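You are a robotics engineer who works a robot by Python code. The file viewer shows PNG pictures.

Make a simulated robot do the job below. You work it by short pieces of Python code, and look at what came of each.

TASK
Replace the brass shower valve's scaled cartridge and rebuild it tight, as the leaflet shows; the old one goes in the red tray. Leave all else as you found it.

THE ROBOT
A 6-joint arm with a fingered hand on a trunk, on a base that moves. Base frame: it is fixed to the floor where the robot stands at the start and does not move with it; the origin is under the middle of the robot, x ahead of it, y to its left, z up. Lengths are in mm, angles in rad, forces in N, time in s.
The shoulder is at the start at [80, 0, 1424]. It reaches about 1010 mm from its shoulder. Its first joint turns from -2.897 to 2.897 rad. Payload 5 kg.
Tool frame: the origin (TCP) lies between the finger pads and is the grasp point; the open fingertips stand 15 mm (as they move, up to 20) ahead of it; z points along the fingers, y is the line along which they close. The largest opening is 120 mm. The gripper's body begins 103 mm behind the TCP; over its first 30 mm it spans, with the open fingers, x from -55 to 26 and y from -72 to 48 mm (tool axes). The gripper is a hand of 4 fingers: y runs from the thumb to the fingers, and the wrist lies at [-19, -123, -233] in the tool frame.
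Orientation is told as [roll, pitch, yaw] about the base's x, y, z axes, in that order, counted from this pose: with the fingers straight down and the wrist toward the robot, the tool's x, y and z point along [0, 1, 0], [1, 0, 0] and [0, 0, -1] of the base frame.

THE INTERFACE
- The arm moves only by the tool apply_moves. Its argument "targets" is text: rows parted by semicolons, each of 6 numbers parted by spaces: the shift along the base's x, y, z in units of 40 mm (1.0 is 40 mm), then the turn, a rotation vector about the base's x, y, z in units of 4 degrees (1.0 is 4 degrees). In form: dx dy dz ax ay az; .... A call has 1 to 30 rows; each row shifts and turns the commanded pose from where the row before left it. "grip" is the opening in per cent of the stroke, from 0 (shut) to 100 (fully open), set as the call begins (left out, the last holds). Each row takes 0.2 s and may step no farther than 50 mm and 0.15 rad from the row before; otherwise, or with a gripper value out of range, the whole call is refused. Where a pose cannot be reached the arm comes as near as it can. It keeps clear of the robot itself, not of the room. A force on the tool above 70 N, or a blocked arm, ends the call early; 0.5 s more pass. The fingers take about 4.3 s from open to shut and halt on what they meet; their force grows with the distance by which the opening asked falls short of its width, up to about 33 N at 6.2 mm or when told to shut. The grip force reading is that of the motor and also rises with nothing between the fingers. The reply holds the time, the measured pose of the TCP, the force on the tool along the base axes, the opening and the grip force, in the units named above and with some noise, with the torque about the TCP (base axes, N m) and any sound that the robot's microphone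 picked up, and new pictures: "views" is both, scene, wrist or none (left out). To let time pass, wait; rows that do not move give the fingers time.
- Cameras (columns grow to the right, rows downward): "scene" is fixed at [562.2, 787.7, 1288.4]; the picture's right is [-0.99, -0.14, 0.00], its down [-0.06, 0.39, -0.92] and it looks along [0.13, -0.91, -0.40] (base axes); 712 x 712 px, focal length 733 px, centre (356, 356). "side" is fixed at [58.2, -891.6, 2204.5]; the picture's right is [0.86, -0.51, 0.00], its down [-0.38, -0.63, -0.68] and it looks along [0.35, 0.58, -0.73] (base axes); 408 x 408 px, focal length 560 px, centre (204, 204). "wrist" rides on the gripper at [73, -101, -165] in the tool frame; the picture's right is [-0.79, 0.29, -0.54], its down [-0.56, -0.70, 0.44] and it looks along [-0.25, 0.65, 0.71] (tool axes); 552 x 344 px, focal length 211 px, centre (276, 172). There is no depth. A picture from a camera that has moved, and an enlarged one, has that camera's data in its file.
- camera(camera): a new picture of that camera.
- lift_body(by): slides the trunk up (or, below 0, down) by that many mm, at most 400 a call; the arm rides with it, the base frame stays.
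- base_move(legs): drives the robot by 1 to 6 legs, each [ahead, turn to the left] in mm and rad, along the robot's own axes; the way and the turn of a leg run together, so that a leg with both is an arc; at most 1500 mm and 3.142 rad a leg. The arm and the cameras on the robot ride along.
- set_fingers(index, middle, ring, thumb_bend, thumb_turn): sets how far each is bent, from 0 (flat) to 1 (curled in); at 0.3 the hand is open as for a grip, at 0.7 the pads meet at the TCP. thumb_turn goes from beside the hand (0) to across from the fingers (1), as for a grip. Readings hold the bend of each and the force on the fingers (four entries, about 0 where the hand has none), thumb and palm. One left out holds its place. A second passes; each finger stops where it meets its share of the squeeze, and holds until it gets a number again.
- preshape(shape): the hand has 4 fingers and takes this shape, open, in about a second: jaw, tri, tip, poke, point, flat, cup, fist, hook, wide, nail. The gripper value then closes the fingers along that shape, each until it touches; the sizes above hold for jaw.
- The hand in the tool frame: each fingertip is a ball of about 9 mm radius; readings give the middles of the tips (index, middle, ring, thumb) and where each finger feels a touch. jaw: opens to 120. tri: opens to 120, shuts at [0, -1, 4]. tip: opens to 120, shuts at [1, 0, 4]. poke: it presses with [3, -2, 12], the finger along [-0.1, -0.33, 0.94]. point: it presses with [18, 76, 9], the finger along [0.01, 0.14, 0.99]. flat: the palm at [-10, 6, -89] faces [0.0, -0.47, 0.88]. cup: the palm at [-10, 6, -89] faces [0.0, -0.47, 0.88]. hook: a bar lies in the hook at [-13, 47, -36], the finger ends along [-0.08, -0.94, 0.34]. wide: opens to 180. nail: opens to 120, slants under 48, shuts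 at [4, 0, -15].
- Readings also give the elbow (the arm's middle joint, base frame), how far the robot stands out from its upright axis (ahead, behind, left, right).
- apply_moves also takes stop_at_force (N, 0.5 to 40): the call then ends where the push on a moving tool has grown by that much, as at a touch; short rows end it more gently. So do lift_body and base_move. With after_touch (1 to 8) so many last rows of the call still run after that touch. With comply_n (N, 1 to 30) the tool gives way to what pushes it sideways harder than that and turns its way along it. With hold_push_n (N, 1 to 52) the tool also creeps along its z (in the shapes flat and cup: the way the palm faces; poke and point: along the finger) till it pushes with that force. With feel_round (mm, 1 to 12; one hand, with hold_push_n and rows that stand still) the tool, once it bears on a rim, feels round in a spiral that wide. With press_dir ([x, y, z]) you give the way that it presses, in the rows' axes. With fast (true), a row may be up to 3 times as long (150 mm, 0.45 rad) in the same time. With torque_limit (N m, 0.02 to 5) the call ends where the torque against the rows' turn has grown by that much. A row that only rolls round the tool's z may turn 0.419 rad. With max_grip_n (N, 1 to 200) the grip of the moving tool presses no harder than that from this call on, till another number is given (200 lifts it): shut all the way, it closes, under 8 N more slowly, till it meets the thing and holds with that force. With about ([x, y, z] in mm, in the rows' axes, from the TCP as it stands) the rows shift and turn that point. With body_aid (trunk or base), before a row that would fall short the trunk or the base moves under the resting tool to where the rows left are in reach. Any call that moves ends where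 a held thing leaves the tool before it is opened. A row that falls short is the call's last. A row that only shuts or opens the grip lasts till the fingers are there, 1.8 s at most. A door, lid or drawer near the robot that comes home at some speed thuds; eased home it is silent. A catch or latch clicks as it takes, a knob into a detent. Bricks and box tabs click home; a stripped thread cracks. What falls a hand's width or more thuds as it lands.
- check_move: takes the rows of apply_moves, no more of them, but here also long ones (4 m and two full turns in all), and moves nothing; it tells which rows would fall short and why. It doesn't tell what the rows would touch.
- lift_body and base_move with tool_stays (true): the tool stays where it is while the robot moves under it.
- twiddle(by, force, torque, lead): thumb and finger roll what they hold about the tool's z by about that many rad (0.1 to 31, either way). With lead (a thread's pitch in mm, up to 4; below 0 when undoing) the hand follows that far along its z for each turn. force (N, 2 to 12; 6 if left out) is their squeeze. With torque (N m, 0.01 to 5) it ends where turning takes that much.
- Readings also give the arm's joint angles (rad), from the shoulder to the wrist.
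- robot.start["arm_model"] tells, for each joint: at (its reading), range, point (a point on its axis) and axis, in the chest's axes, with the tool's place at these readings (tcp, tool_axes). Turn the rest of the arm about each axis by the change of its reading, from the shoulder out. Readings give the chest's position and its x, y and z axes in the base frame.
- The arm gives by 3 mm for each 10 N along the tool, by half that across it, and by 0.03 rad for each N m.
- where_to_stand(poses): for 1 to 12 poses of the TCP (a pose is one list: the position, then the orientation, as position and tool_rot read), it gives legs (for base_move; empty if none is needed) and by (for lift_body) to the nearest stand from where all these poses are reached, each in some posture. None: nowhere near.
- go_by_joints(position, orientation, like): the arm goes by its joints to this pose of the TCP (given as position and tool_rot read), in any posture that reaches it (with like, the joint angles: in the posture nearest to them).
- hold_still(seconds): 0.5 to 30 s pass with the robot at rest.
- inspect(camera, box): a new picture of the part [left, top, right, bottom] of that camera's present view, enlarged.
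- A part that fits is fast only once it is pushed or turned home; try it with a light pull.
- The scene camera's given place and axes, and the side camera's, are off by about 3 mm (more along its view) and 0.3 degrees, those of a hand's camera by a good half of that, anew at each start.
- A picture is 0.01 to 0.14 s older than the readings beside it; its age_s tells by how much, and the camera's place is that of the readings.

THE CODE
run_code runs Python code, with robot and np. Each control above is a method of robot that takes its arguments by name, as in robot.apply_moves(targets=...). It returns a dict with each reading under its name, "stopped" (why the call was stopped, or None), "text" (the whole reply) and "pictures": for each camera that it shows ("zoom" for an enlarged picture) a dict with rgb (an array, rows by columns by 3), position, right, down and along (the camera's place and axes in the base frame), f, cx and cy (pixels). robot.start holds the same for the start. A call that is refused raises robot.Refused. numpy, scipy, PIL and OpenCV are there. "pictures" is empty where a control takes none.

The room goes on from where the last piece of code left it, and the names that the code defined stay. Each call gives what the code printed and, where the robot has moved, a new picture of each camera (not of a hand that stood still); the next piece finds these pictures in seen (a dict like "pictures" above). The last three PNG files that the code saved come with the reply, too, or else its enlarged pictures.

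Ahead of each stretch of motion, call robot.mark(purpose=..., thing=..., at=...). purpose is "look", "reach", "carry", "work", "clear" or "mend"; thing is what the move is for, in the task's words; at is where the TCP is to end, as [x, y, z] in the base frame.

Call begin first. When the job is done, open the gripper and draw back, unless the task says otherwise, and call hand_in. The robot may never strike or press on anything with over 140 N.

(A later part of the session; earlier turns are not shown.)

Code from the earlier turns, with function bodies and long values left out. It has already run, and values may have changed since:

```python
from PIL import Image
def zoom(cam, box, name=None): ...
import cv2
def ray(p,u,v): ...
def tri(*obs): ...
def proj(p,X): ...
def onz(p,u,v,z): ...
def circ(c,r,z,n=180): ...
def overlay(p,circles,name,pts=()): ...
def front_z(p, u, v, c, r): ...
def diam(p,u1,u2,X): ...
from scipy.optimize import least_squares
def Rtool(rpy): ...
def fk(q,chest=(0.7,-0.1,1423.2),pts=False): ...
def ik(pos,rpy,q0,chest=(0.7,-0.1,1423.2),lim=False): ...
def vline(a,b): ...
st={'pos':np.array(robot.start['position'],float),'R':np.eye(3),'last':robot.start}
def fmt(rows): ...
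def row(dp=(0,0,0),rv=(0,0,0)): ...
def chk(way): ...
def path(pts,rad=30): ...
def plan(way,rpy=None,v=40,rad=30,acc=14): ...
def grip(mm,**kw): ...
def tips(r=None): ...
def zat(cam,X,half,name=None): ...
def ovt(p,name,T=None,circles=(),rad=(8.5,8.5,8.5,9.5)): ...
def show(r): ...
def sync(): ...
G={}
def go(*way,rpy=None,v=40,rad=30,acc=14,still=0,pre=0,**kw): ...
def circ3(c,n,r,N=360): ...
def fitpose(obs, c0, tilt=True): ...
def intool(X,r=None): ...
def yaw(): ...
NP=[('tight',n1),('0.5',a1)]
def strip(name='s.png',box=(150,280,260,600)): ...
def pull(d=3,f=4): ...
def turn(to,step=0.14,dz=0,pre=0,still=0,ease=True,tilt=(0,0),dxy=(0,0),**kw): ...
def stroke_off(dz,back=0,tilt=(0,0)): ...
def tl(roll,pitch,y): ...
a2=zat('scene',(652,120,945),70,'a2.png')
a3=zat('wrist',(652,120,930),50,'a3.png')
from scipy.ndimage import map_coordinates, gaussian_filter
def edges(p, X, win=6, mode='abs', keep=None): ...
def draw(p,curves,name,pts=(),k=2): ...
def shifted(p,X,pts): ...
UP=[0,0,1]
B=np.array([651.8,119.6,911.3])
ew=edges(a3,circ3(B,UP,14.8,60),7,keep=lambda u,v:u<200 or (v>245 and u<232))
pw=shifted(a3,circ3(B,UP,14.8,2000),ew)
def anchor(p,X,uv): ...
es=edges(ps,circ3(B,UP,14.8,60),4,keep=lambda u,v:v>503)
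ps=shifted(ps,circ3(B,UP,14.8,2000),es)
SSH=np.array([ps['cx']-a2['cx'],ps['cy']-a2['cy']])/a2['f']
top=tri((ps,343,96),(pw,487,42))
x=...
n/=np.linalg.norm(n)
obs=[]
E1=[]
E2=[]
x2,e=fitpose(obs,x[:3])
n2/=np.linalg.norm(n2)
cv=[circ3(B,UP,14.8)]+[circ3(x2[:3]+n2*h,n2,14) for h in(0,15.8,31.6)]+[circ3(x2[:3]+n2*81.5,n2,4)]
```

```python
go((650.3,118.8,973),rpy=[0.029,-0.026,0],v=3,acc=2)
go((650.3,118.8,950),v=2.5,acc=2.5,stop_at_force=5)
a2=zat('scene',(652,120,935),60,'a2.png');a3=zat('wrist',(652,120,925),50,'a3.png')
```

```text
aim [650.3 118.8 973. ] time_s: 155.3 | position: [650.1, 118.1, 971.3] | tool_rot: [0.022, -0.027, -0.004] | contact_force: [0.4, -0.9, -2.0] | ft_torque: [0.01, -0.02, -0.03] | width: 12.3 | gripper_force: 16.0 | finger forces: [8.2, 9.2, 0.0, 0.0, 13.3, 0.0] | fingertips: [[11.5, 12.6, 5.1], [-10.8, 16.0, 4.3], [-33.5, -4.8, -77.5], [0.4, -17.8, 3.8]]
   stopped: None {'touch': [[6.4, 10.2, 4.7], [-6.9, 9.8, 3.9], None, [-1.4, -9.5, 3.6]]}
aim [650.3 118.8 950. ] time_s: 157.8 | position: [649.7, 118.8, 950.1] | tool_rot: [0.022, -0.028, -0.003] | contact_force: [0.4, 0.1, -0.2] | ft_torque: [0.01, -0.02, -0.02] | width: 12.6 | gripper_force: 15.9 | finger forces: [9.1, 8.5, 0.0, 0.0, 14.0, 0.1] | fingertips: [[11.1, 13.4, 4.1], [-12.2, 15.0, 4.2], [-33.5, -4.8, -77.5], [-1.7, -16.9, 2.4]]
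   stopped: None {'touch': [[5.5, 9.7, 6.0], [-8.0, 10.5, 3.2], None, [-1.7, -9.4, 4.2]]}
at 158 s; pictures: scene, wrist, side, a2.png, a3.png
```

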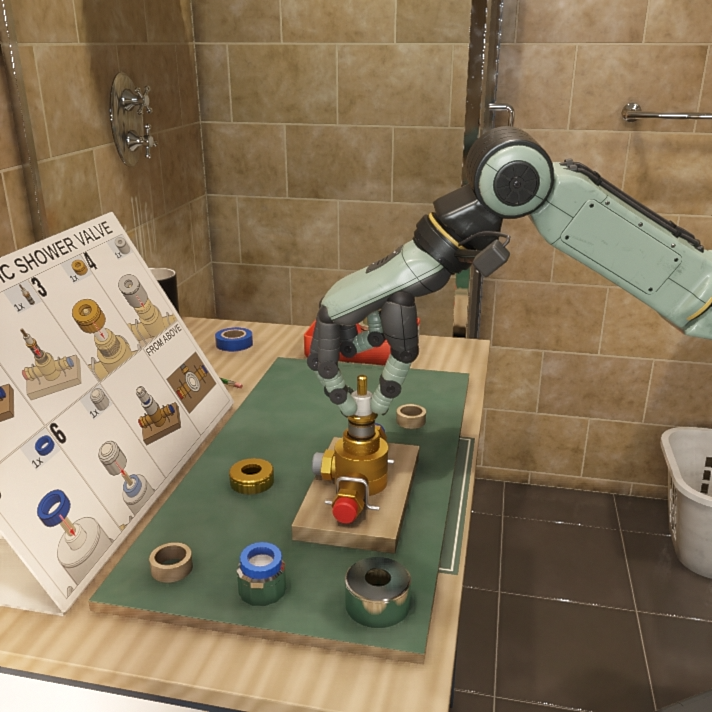

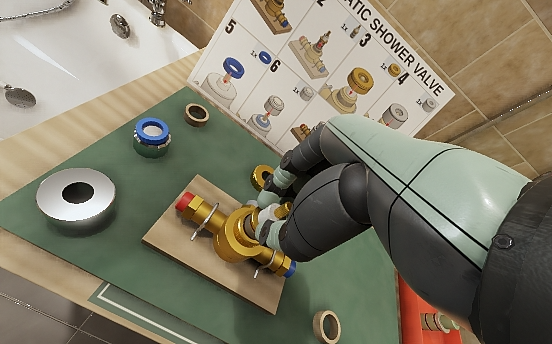

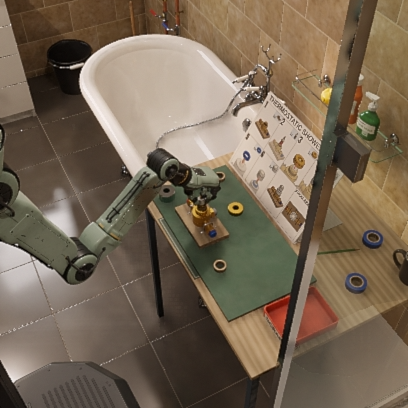

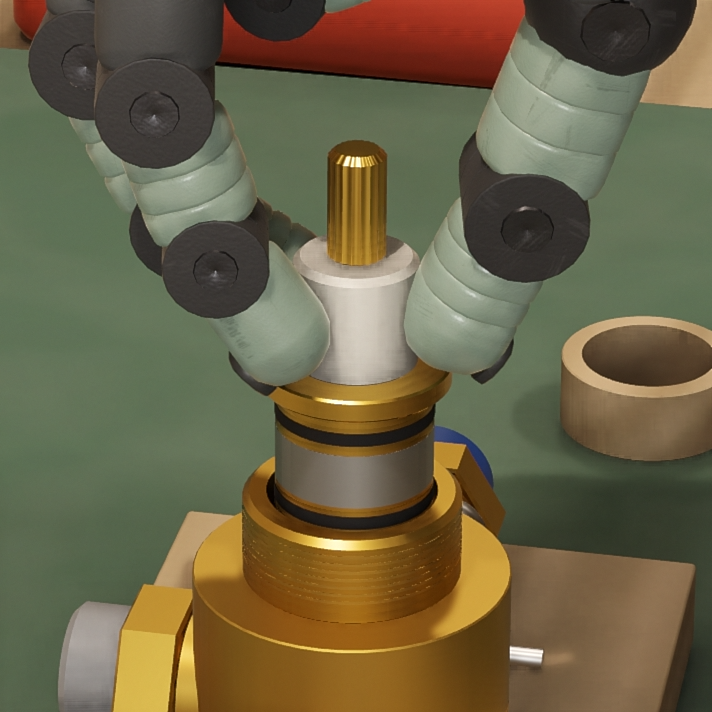

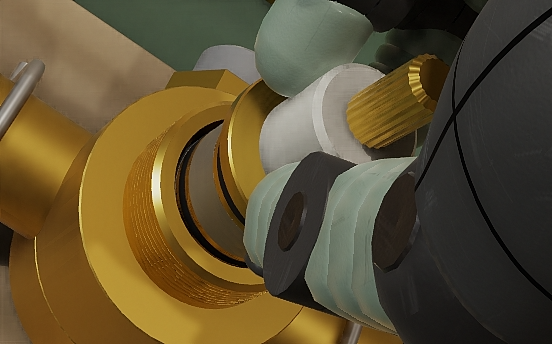

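```python
robot.mark(purpose='work',thing='new cartridge',at=[650.6,119.2,930])
go((650.6,119.3,921),v=2.5,acc=2.5,stop_at_force=24)
a2=zat('scene',(652,120,925),50,'a2.png');a3=zat('wrist',(652,120,925),50,'a3.png')
```

```text
aim [650.6 119.3 921. ] time_s: 160.5 | position: [650.6, 118.3, 926.5] | tool_rot: [0.025, -0.035, -0.001] | contact_force: [-1.7, 2.5, 13.6] | ft_torque: [-0.05, 0.0, -0.03] | width: 13.5 | gripper_force: 16.0 | finger forces: [14.4, 9.4, 0.0, 0.1, 16.9, 0.0] | fingertips: [[10.6, 12.0, 3.5], [-12.2, 15.0, 4.2], [-33.5, -4.8, -77.5], [-1.7, -16.9, 2.4]]
   stopped: None {'touch': [[6.2, 10.0, 7.9], [-9.2, 10.1, 3.5], None, [-2.4, -10.2, 4.6]], 'heard': 'snap'}
at 161 s; pictures: scene, wrist, side, a2.png, a3.png
```

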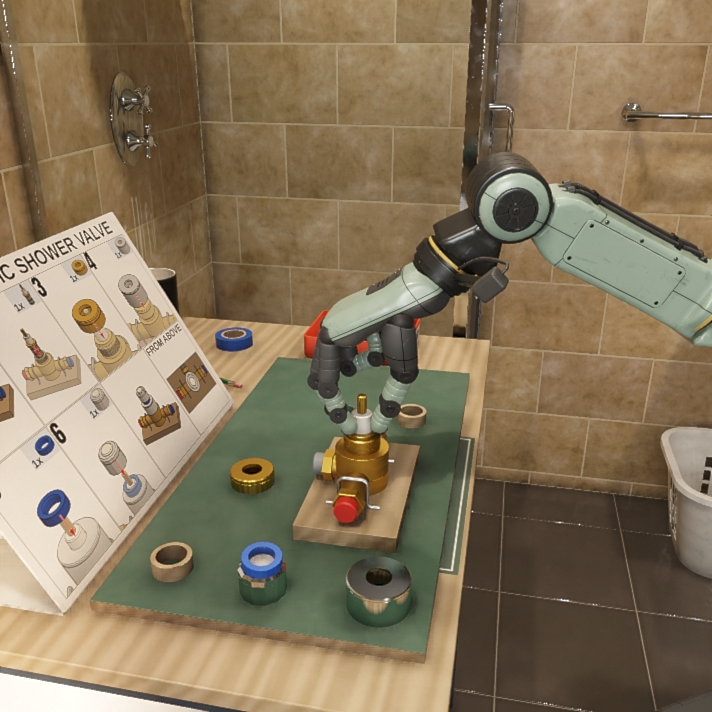

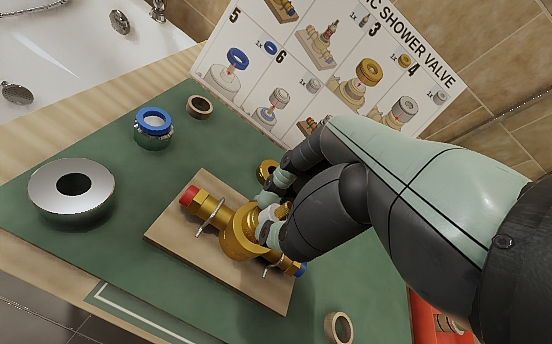

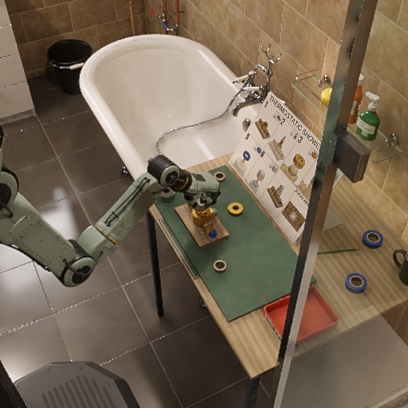

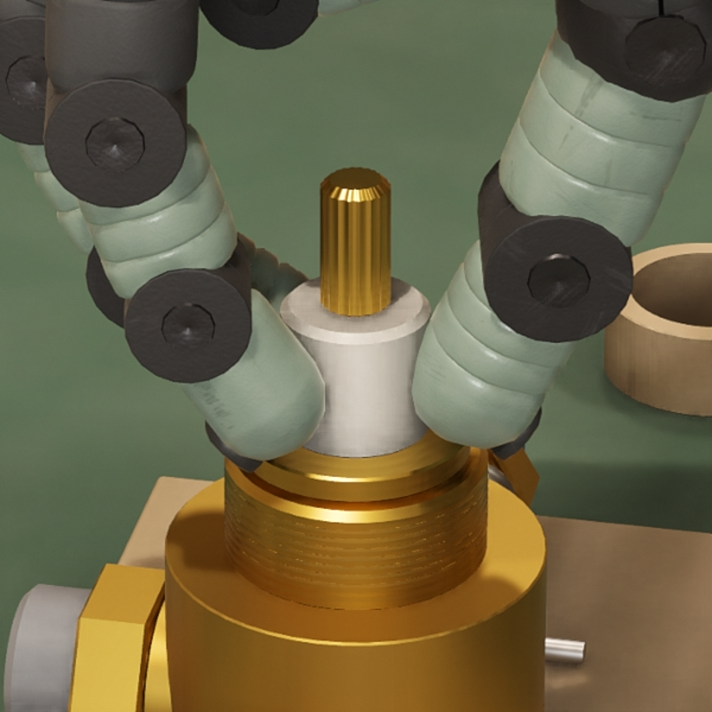

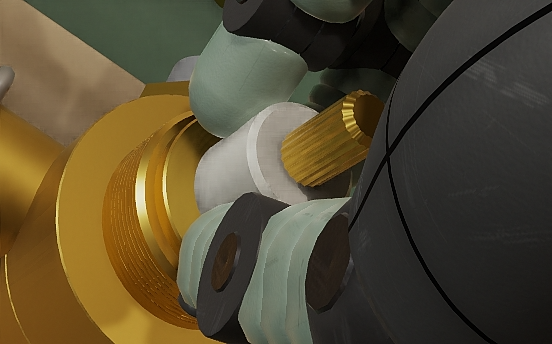

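```python
go((650.4,119.0,929.5),v=3,acc=2,still=2)
a2=zat('scene',(652,120,925),50,'a2.png')
def shift_between(p,q,box):
    g=lambda z:cv2.cvtColor(np.ascontiguousarray(z['rgb']),cv2.COLOR_RGB2GRAY).astype(np.float32)
    gr=lambda a:np.hypot(cv2.Sobel(cv2.GaussianBlur(a,(0,0),1),-1,1,0),cv2.Sobel(cv2.GaussianBlur(a,(0,0),1),-1,0,1))**.5
    A=gr(g(p));Bq=gr(g(q));l,t,r_,b=box;m=14
    res=cv2.matchTemplate(Bq[t-m:b+m,l-m:r_+m],A[t:b,l:r_],cv2.TM_CCOEFF_NORMED);j,i=np.unravel_index(res.argmax(),res.shape)
    return i-m,j-m,round(float(res.max()),2)
print(shift_between(G['old']['scene0'],a2,(20,560,600,695)),shift_between(G['old']['scene0'],a2,(305,160,400,260)))
```

```text
aim [650.4 119.  929.5] time_s: 161.8 | position: [649.3, 119.3, 927.7] | tool_rot: [0.021, -0.026, -0.005] | contact_force: [2.4, 2.1, -0.6] | ft_torque: [0.0, -0.03, 0.04] | width: 13.4 | gripper_force: 15.2 | finger forces: [9.4, 9.3, 0.1, 0.0, 13.5, 0.0] | fingertips: [[10.6, 12.0, 3.5], [-12.2, 15.0, 4.2], [-33.5, -4.8, -77.5], [-1.7, -16.9, 2.4]]
   stopped: None {'mean force': [2.57, 1.22, -1.33], 'touch': [[5.6, 10.5, 6.6], [-8.6, 10.1, 3.5], None, [-2.0, -9.5, 3.4]]}
(np.int64(6), np.int64(-3), 0.8) (np.int64(9), np.int64(-5), 0.68)
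at 162 s; pictures: scene, wrist, side, a2.png
```

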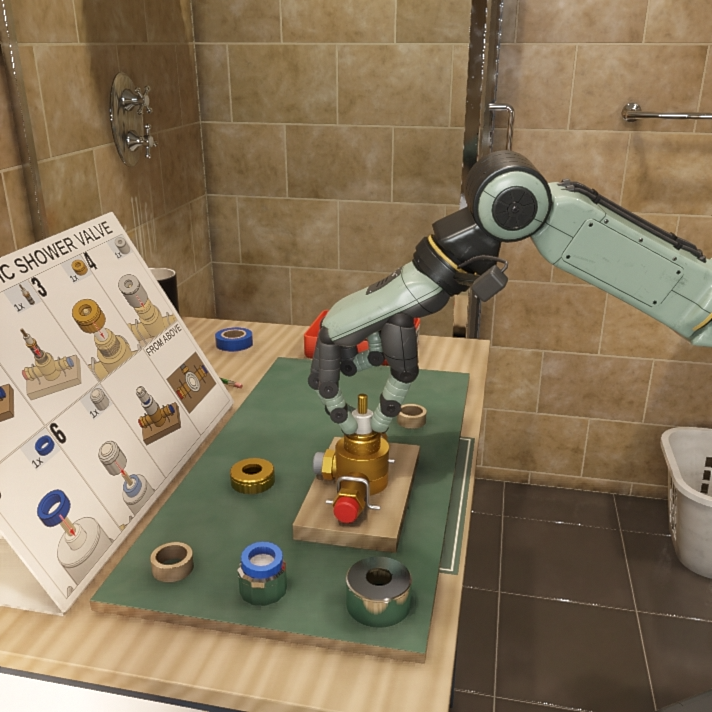

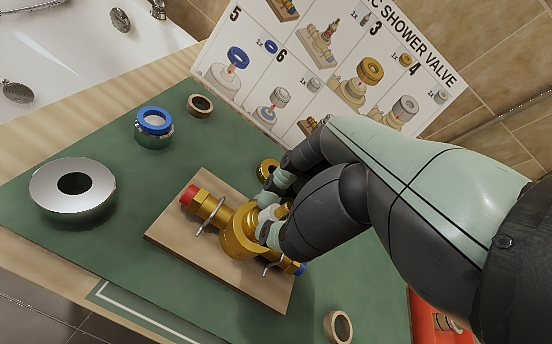

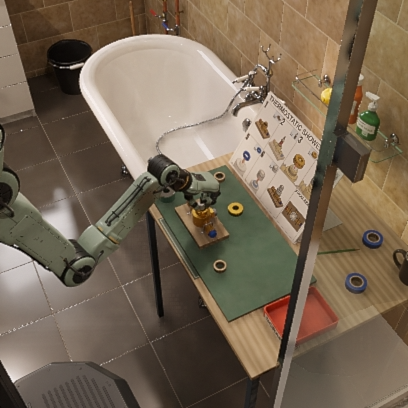

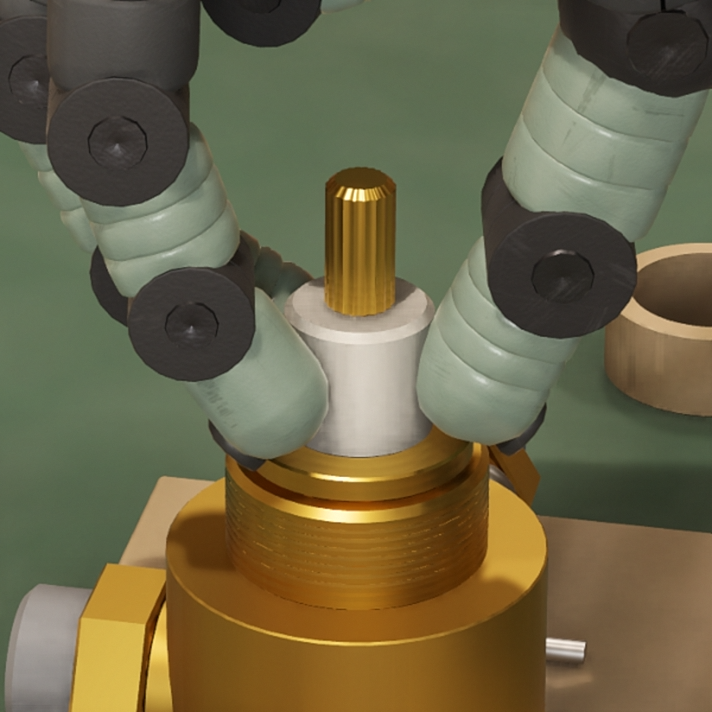

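```python
robot.mark(purpose='clear',thing='new cartridge',at=[650.4,119,975])
grip(40)
robot.mark(purpose='reach',thing='brass nut',at=[775,109.7,848.5])
go((650.4,119.0,1002),(775.4,109.5,985),(775.4,109.5,856),rpy=[0.003,0,0],rad=34,acc=11,v=36,grip=64/1.2)
a1=zat('scene',(778,110,848),55,'a1.png');a3=zat('wrist',(775,110,848),55,'a3.png');a2=zat('scene',(652,120,925),50,'a2.png')
G['new']=dict(scene=a2)
print(shift_between(G['old']['scene0'],a2,(20,560,600,695)),shift_between(G['old']['scene0'],a2,(305,160,400,260)),shift_between(G['old']['scene0'],a2,(230,270,480,500)))
```

```text
time_s: 163.4 | position: [648.2, 119.1, 928.8] | tool_rot: [0.021, -0.026, -0.005] | contact_force: [-0.5, 0.5, -0.1] | ft_torque: [0.0, 0.02, -0.01] | width: 40.5 | gripper_force: 0.0 | finger forces: [0.0, 0.0, 0.0, 0.0, 0.0, 0.1] | fingertips: [[11.2, 28.0, 4.7], [-10.6, 28.9, 4.7], [-33.4, -9.1, -65.7], [0.2, -29.4, 3.6]]
   stopped: None {'mean force': [0.87, 0.53, 0.15]}
aim [775.4 109.5 856. ] time_s: 166.0 | position: [772.8, 110.3, 855.5] | tool_rot: [0.004, 0.003, 0.001] | contact_force: [0.5, 0.4, 0.4] | ft_torque: [0.0, 0.01, -0.01] | width: 62.1 | gripper_force: 0.1 | finger forces: [0.0, 0.0, 0.0, 0.1, 0.0, 0.0] | fingertips: [[11.6, 40.8, 5.3], [-11.5, 41.4, 4.9], [-33.2, -8.2, -64.7], [0.9, -42.0, 3.6]]
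(np.int64(6), np.int64(-3), 0.91) (np.int64(9), np.int64(-5), 0.73) (np.int64(7), np.int64(-5), 0.68)
at 166 s; pictures: scene, wrist, side, a1.png, a3.png, a2.png
```

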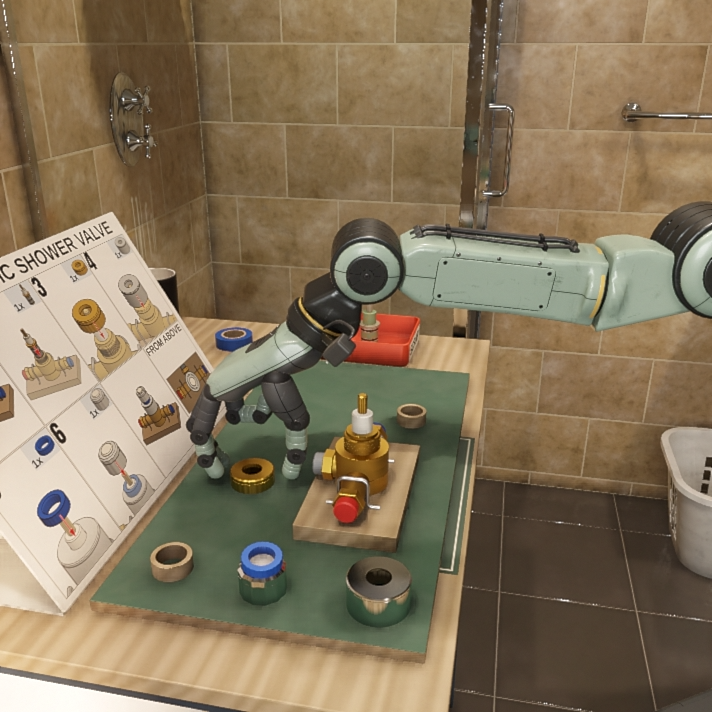

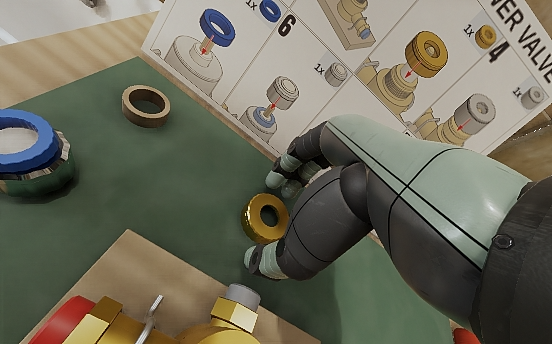

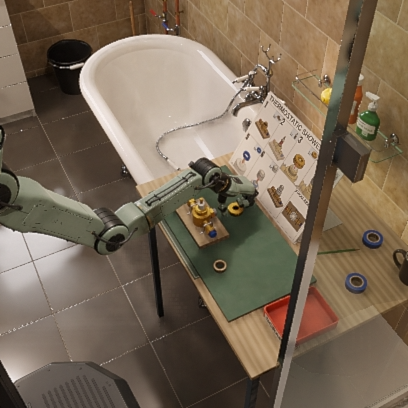

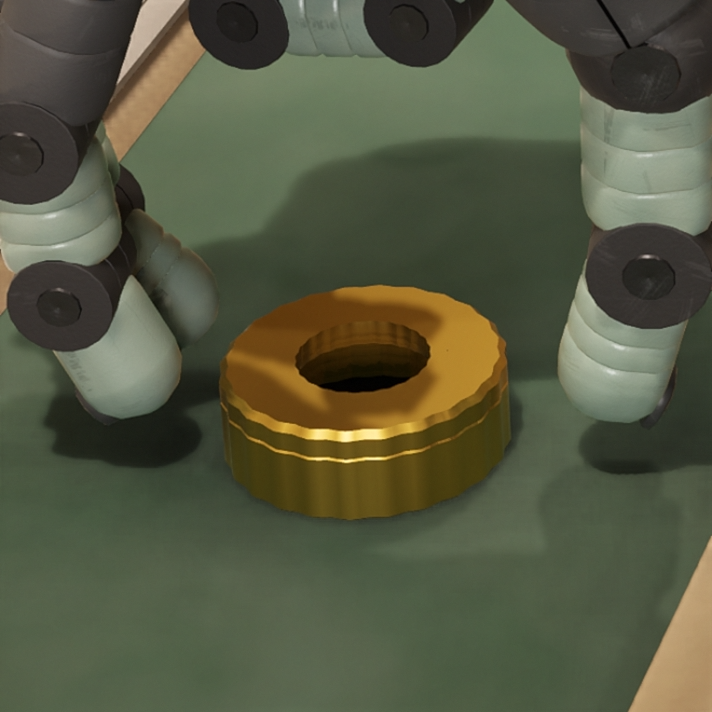

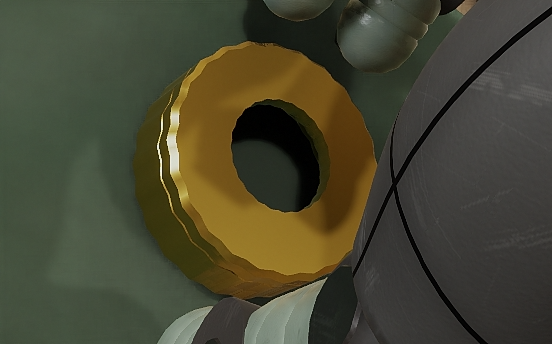

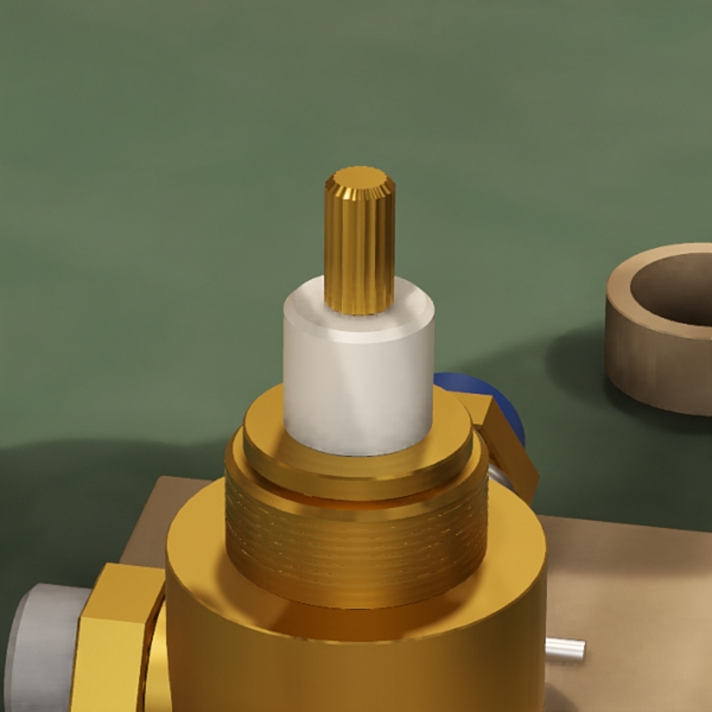

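```python
NP_=onz(a3,281,156,849.7);print(NP_,tri((a3,281,156),(a1,363,356)))
st['pos']+=np.array([-1.0,0.3,0])
go((NP_[0]-0.4+0.8,NP_[1]-0.5,845),v=2,acc=2,stop_at_force=1.5)
a1=zat('scene',(778,110,848),55,'a1.png');a3=zat('wrist',(775,110,848),55,'a3.png')
```

```text
[778.  110.4 849.7] (array([777.6, 110.3, 848.8]), [0.7, 0.7])
aim [778.4 109.9 847.3] time_s: 167.8 | position: [777.9, 109.3, 847.3] | tool_rot: [0.002, -0.001, -0.003] | contact_force: [0.6, 0.8, 0.6] | ft_torque: [0.0, -0.02, 0.0] | width: 63.4 | gripper_force: 0.1 | finger forces: [0.1, 0.4, 0.1, 0.0, 0.0, 0.1] | fingertips: [[11.6, 40.8, 5.3], [-11.5, 41.4, 4.9], [-33.2, -8.2, -64.7], [0.9, -42.0, 3.6]]
   stopped: stopped in row 6: the force on the tool changed by as much as was asked; the commanded pose now lies on the row's line, as far along as the tool got {'touch': [None, [-16.1, 40.9, 15.0], None, None], 'stopped in row 6': "the force on the tool changed by as much as was asked; the commanded pose now lies on the row's line, as far along as the tool got"}
at 168 s; pictures: scene, wrist, side, a1.png, a3.png
```

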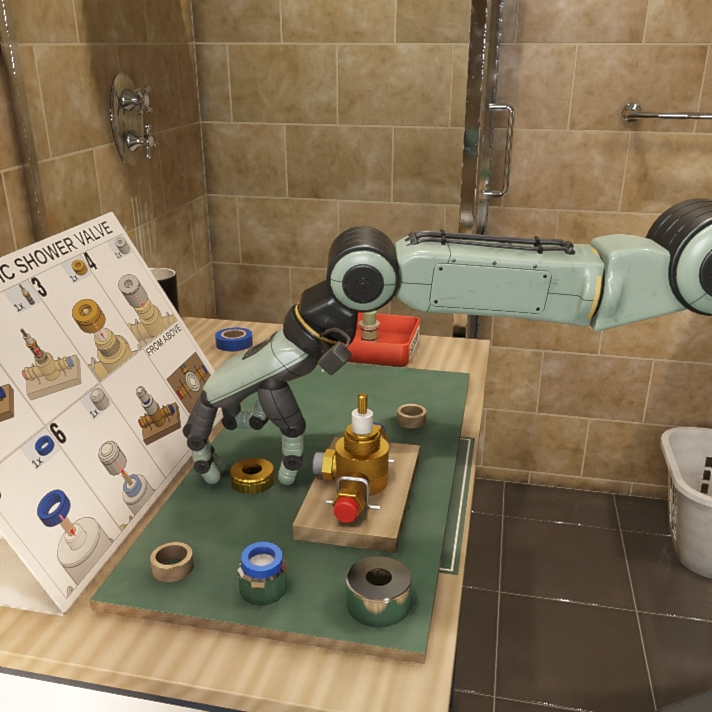

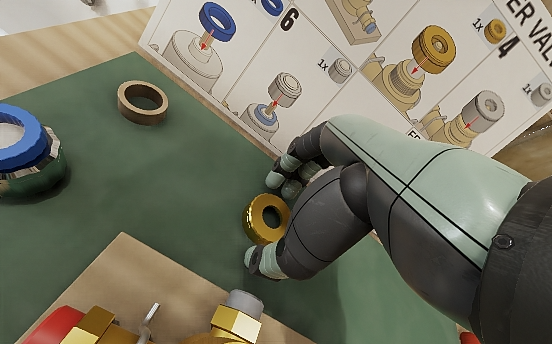

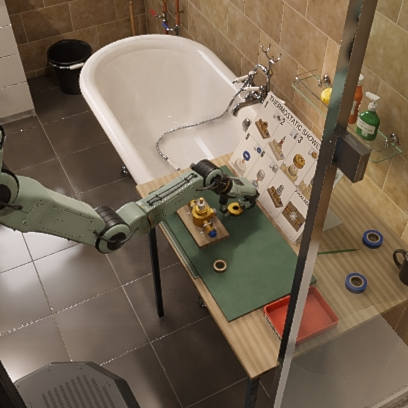

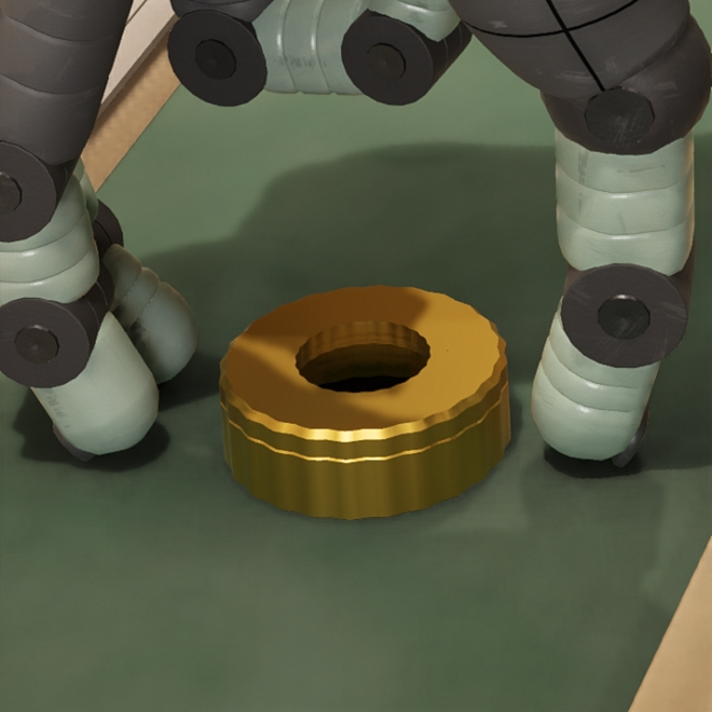

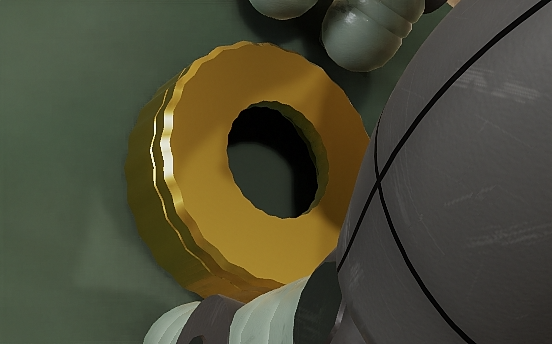

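```python
go(st['pos']+[-1.2,0,0.4],grip=0,max_grip_n=13,still=6)
a1=zat('scene',(778,110,848),55,'a1.png');a3=zat('wrist',(775,110,848),55,'a3.png')
```

```text
aim [777.2 109.9 847.7] time_s: 169.8 | position: [778.4, 107.6, 847.8] | tool_rot: [0.003, -0.001, -0.003] | contact_force: [-0.3, -0.1, 0.1] | ft_torque: [0.01, 0.01, -0.01] | width: 41.3 | gripper_force: 12.9 | finger forces: [6.2, 5.8, 0.1, 0.1, 12.1, 0.1] | fingertips: [[11.4, 27.9, 5.0], [-10.6, 27.9, 4.6], [-33.9, -8.3, -71.8], [1.0, -32.2, 2.8]]
   stopped: None {'mean force': [-0.01, -0.18, 0.66], 'touch': [[8.5, 22.1, 4.8], [-7.6, 22.1, 4.5], None, [0.2, -25.1, 3.2]]}
at 170 s; pictures: scene, wrist, side, a1.png, a3.png
```

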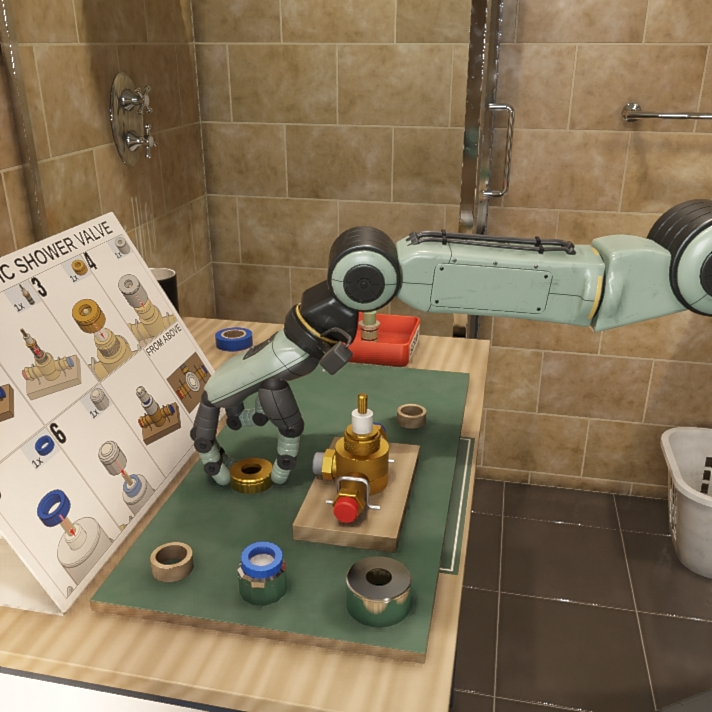

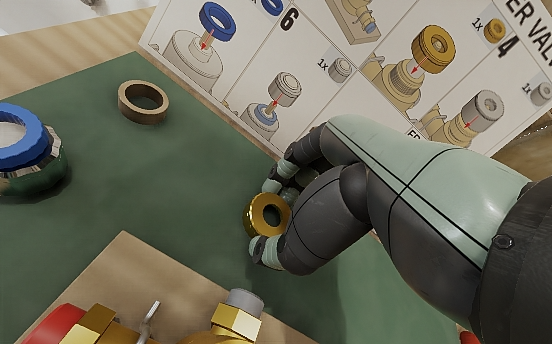

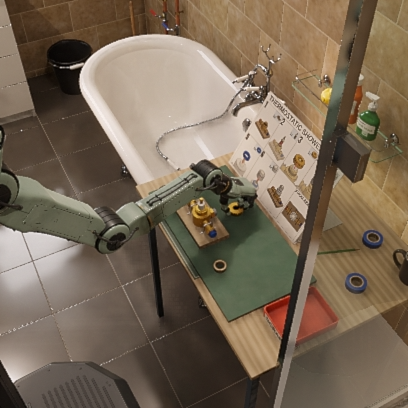

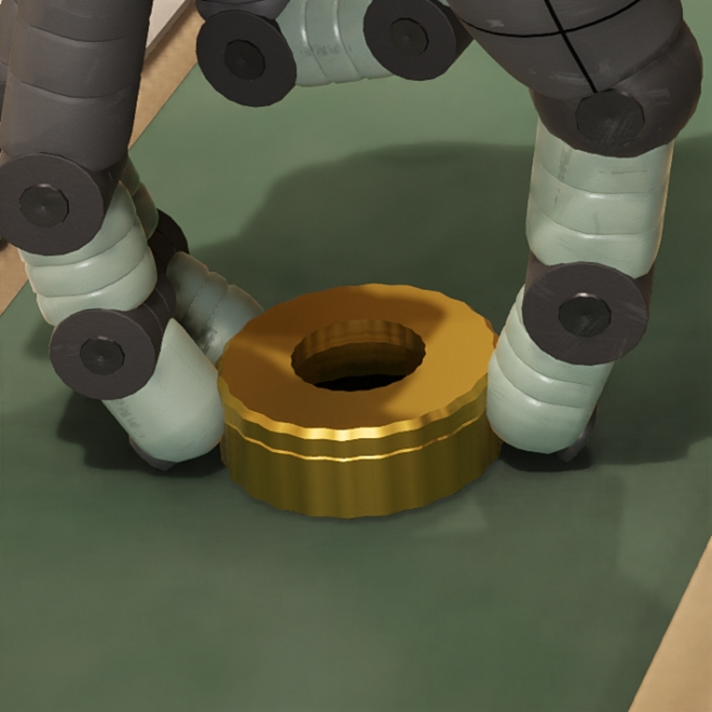

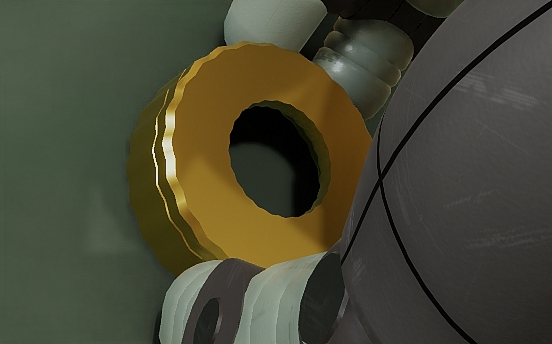

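```python
WB=[226,182,326,244]
nut_ref=zoom('wrist',WB,'r0.png');nut_ref_r=st['last']
AX=np.array([651.0,118.6])
def tcp_for(ax,off,y): return ax-(Rtool([0,0,y])@np.array([*off,0]))[:2]
T=tcp_for(AX,(0,-1.3),1.84);print(T)
robot.mark(purpose='carry',thing='brass nut',at=[*T,921])
go((777.2,109.9,985),(*T,1008),(*T,941),rpy=[0,0,1.84],rad=28,acc=7,v=24)
a3=zoom('wrist',WB,'a3.png');a2=zat('scene',(652,120,925),50,'a2.png')
```

```text
[650.65 119.85]
aim [650.65 119.85 941.  ] time_s: 173.4 | position: [649.2, 118.2, 938.5] | tool_rot: [-0.001, -0.004, 1.844] | contact_force: [0.1, 0.3, -0.3] | ft_torque: [0.01, 0.0, 0.0] | width: 41.0 | gripper_force: 12.9 | finger forces: [6.1, 5.0, 0.0, 0.1, 11.8, 0.0] | fingertips: [[11.5, 29.2, 5.1], [-12.0, 28.0, 4.2], [-33.1, -4.9, -77.6], [1.0, -32.2, 2.8]]
   stopped: None {'touch': [[9.6, 21.9, 5.2], [-8.7, 21.7, 4.6], None, [0.2, -25.4, 3.3]]}
at 173 s; pictures: scene, wrist, side, r0.png, a3.png, a2.png
```

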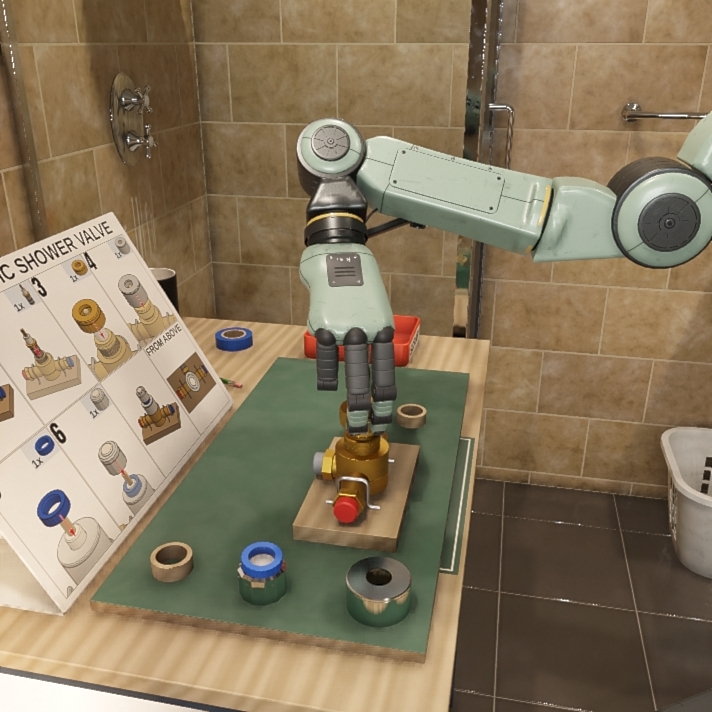

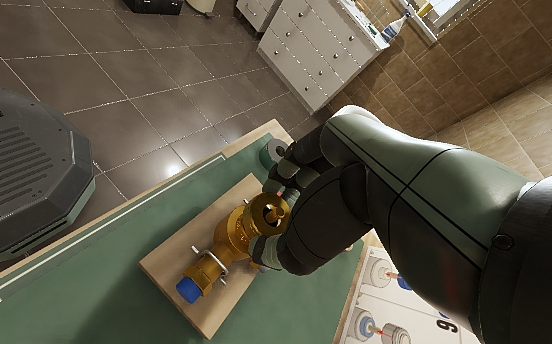

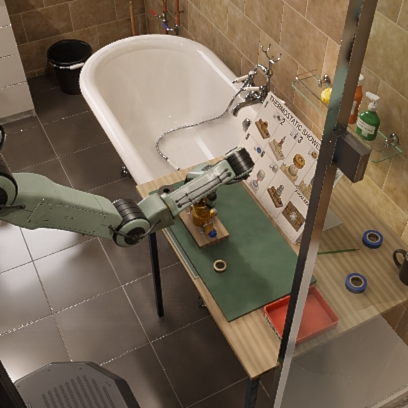

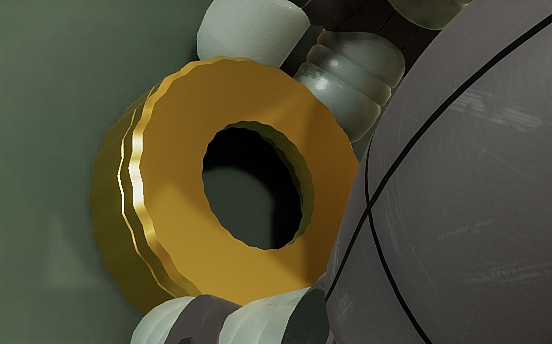

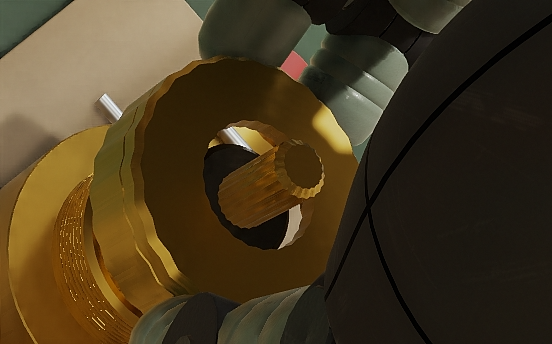

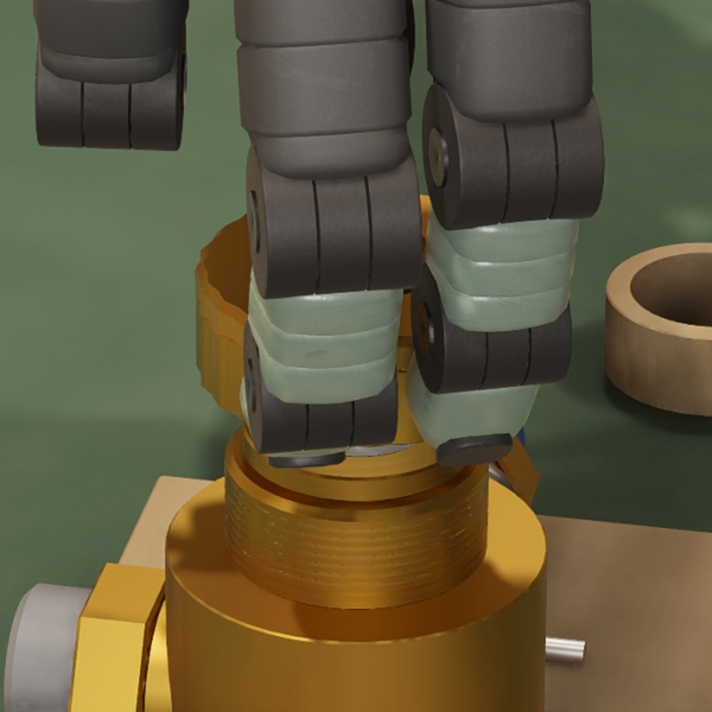

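```python
zt=st['last']['position'][2]+2
h=onz(a3,259,185.5,zt);s1=onz(a3,303,166,955);print(h,s1,s1-h)
c=circ3([s1[0],s1[1],935],UP,5);draw(a3,[c,circ3(h,UP,11.6),circ3(s1,UP,4),circ3([s1[0],s1[1],935],UP,9.7),circ3([s1[0],s1[1],895],UP,28),circ3([s1[0],s1[1],895],UP,19.3),circ3(h,UP,23.2)],'o2.png')
```

```text
[649.6 117.9 940.5] [649.8 116.4 955. ] [ 0.2 -1.5 14.5]
at 173 s; pictures: o2.png
```

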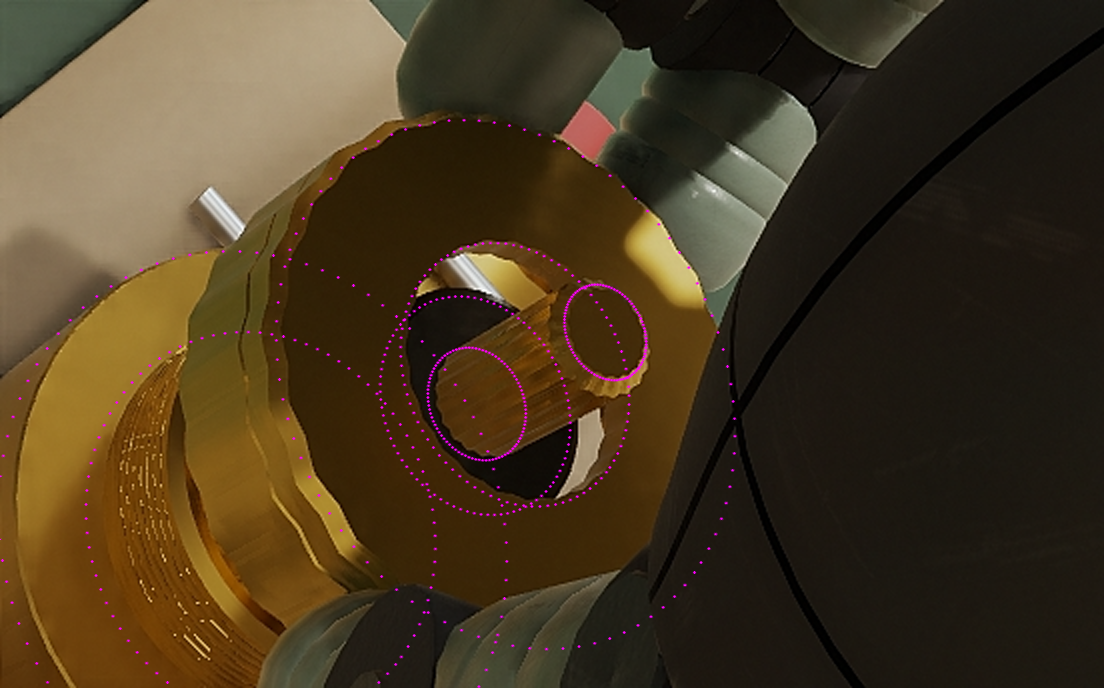

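```python
a4=zat('side',(652,120,920),17)
Image.fromarray(a4['rgb']).resize((1020,1020),Image.LANCZOS).save('a4.png');print(a4['f']/((np.array([652,120,920])-a4['position'])@a4['along'])*2.5)
print(proj(a4,[651,118.6,895])*2.5,proj(a4,[651,118.6,935])*2.5)
```

```text
9.666732269022921
[510.28 686.15] [508.75 426.52]
at 173 s; pictures: a4.png
```

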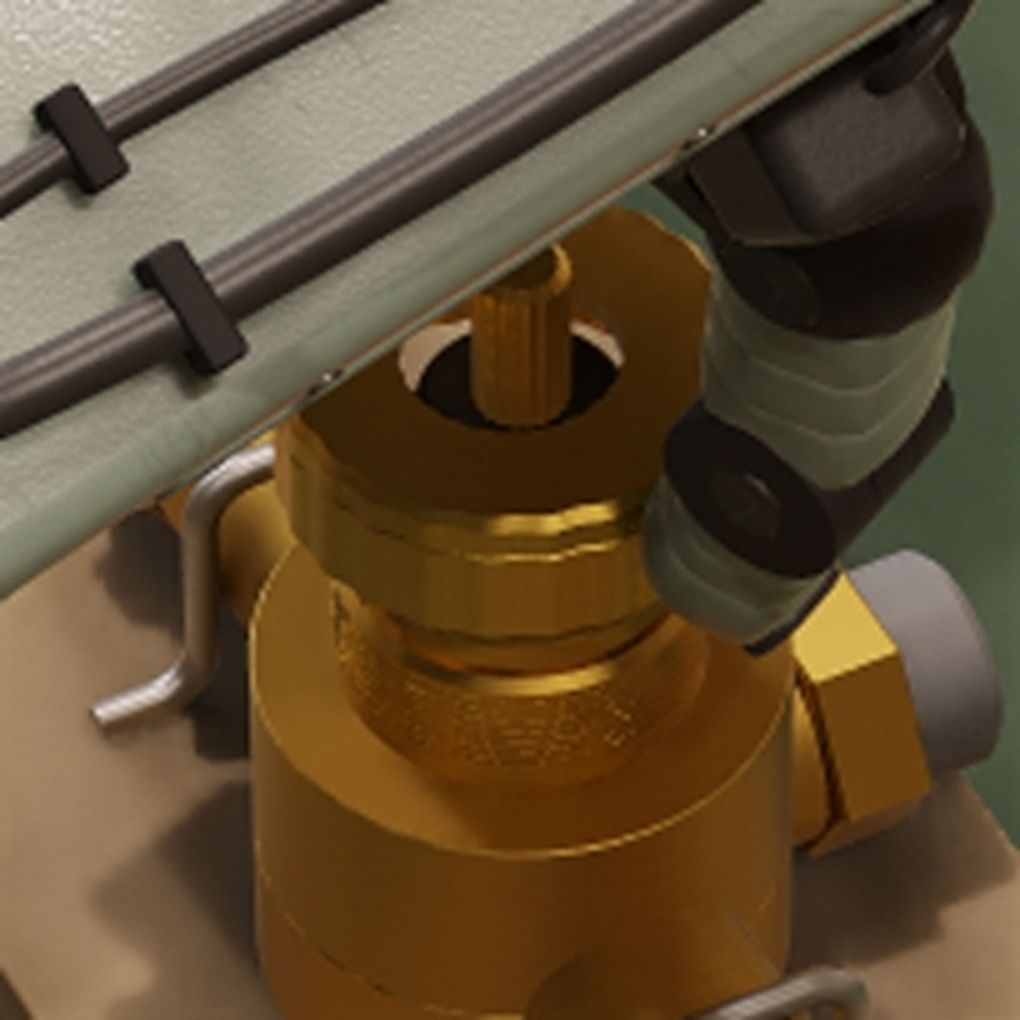

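```python
go((650.4,119.0,937),(650.4,119.0,918),v=2,acc=2,rad=1,stop_at_force=4)
a3=zoom('wrist',WB,'a3.png');a2=zat('scene',(652,120,925),50,'a2.png');NP.append(('on',a2))
```

```text
aim [650.4 119.  921.9] time_s: 176.3 | position: [652.0, 118.2, 921.9] | tool_rot: [-0.001, -0.006, 1.842] | contact_force: [1.5, 1.1, -0.7] | ft_torque: [0.01, -0.01, 0.0] | width: 41.0 | gripper_force: 12.8 | finger forces: [5.9, 5.8, 0.1, 0.0, 11.9, 0.0] | fingertips: [[11.1, 28.0, 3.7], [-12.0, 28.0, 4.2], [-33.1, -4.9, -77.6], [-0.9, -31.3, 3.2]]
   stopped: stopped in row 12: the force on the tool changed by as much as was asked; the commanded pose now lies on the row's line, as far along as the tool got {'touch': [[8.8, 21.7, 3.6], [-8.0, 22.1, 5.3], None, [-0.5, -25.0, 2.1]], 'stopped in row 12': "the force on the tool changed by as much as was asked; the commanded pose now lies on the row's line, as far along as the tool got"}
at 176 s; pictures: scene, wrist, side, a3.png, a2.png
```

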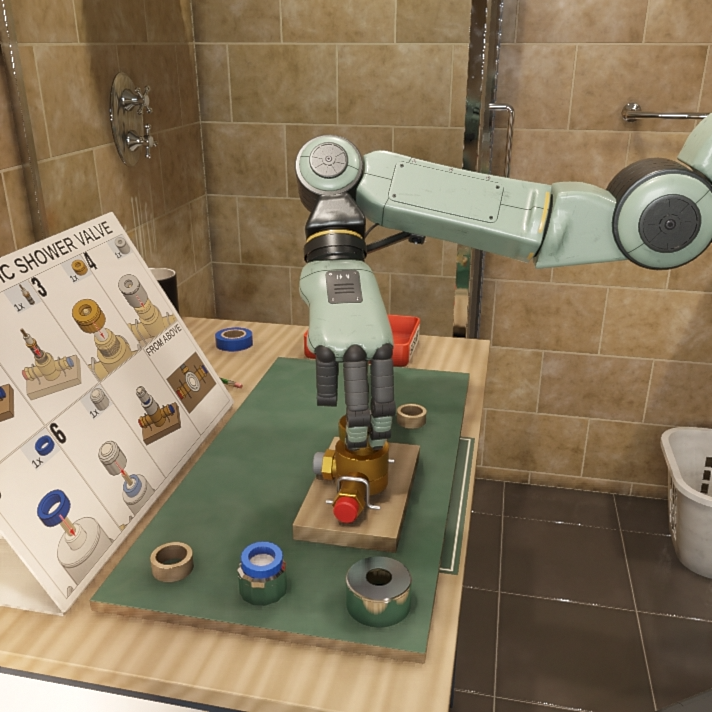

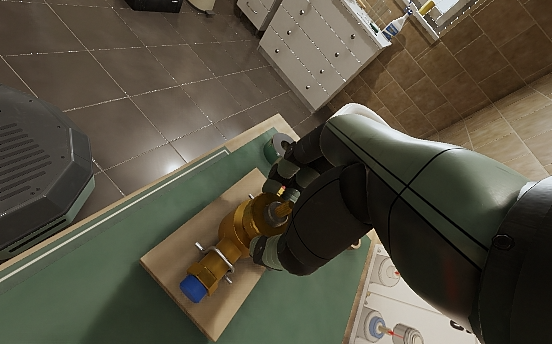

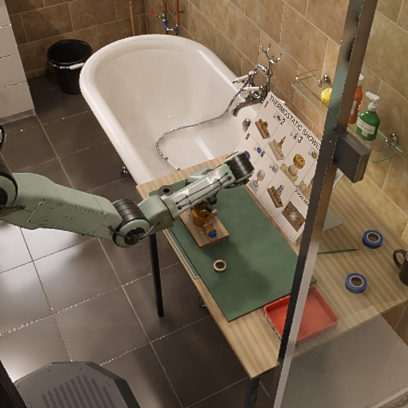

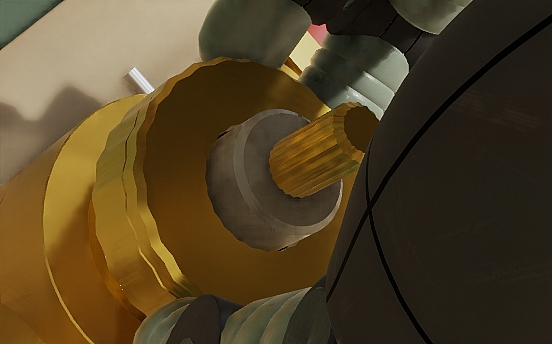

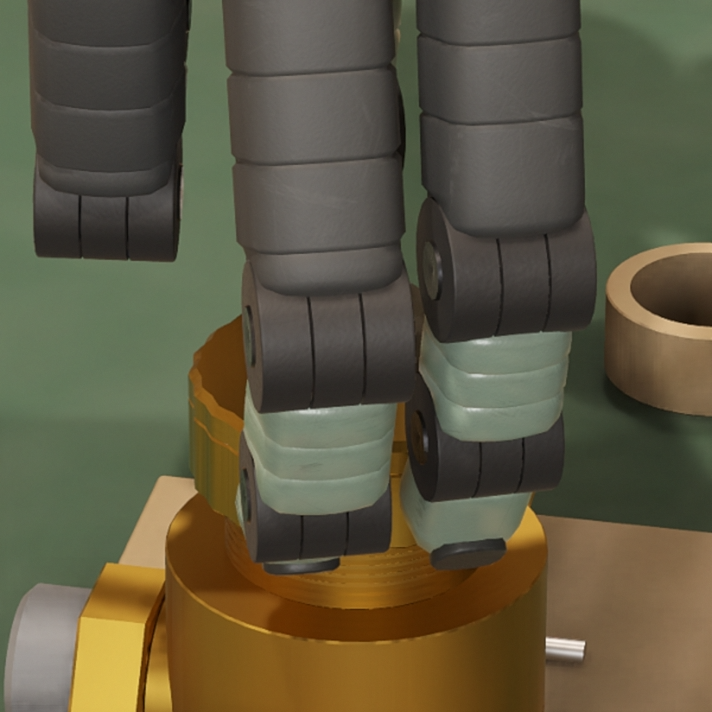

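```python
robot.mark(purpose='work',thing='brass nut',at=[651,118,914])
go(st['pos']+[0,0,-1.6],v=2,acc=2)
turn(-1.3,step=0.22,dz=-1.0,dxy=(0.6,-0.9),torque_limit=0.4,still=2)
a3=zoom('wrist',WB,'a3.png');a2=zat('scene',(652,120,925),50,'a2.png');NP2=[NP[0],NP[-1],('1',a2)]
def strip2(name='s.png',box=(150,280,290,600)):
    im=np.hstack([p['rgb'][box[1]-(3 if i else 0):box[3]-(3 if i else 0),box[0]+(6 if i else 0):box[2]+(6 if i else 0)] for i,(n,p) in enumerate(NP2)])
    k=2 if im.shape[1]<900 else 1.4
    Image.fromarray(im).resize((int(im.shape[1]*k),int(im.shape[0]*k)),Image.LANCZOS).save(name)
strip2()
```

```text
aim [650.4 119.  920.3] time_s: 176.8 | position: [651.9, 118.2, 921.6] | tool_rot: [-0.003, -0.006, 1.842] | contact_force: [2.3, 0.0, 2.1] | ft_torque: [0.05, 0.01, -0.03] | width: 41.0 | gripper_force: 12.9 | finger forces: [5.7, 6.1, 0.1, 0.0, 12.2, 0.0] | fingertips: [[11.1, 28.0, 3.7], [-12.0, 28.0, 4.2], [-33.1, -4.9, -77.6], [-0.9, -31.3, 3.2]]
   stopped: None {'touch': [[8.2, 21.8, 3.1], [-8.8, 22.1, 4.0], None, [-1.1, -25.0, 3.1]]}
aim [651.  118.1 919.3] -1.3 time_s: 180.5 | position: [649.9, 117.1, 920.0] | tool_rot: [-0.003, -0.002, -1.301] | contact_force: [-0.2, 0.4, 2.5] | ft_torque: [0.02, 0.01, 0.02] | width: 42.5 | gripper_force: 13.5 | finger forces: [6.4, 7.3, 0.0, 0.1, 12.8, 0.0] | fingertips: [[11.1, 28.0, 3.7], [-10.6, 28.2, 3.3], [-33.1, -4.9, -77.6], [0.6, -32.8, 3.4]]
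   stopped: None {'mean force': [-0.12, -0.43, 2.24], 'touch': [[9.6, 22.8, 3.8], [-7.6, 21.8, 4.1], None, [1.3, -25.0, 2.8]]}
at 181 s; pictures: scene, wrist, side, a3.png, a2.png, s.png
```

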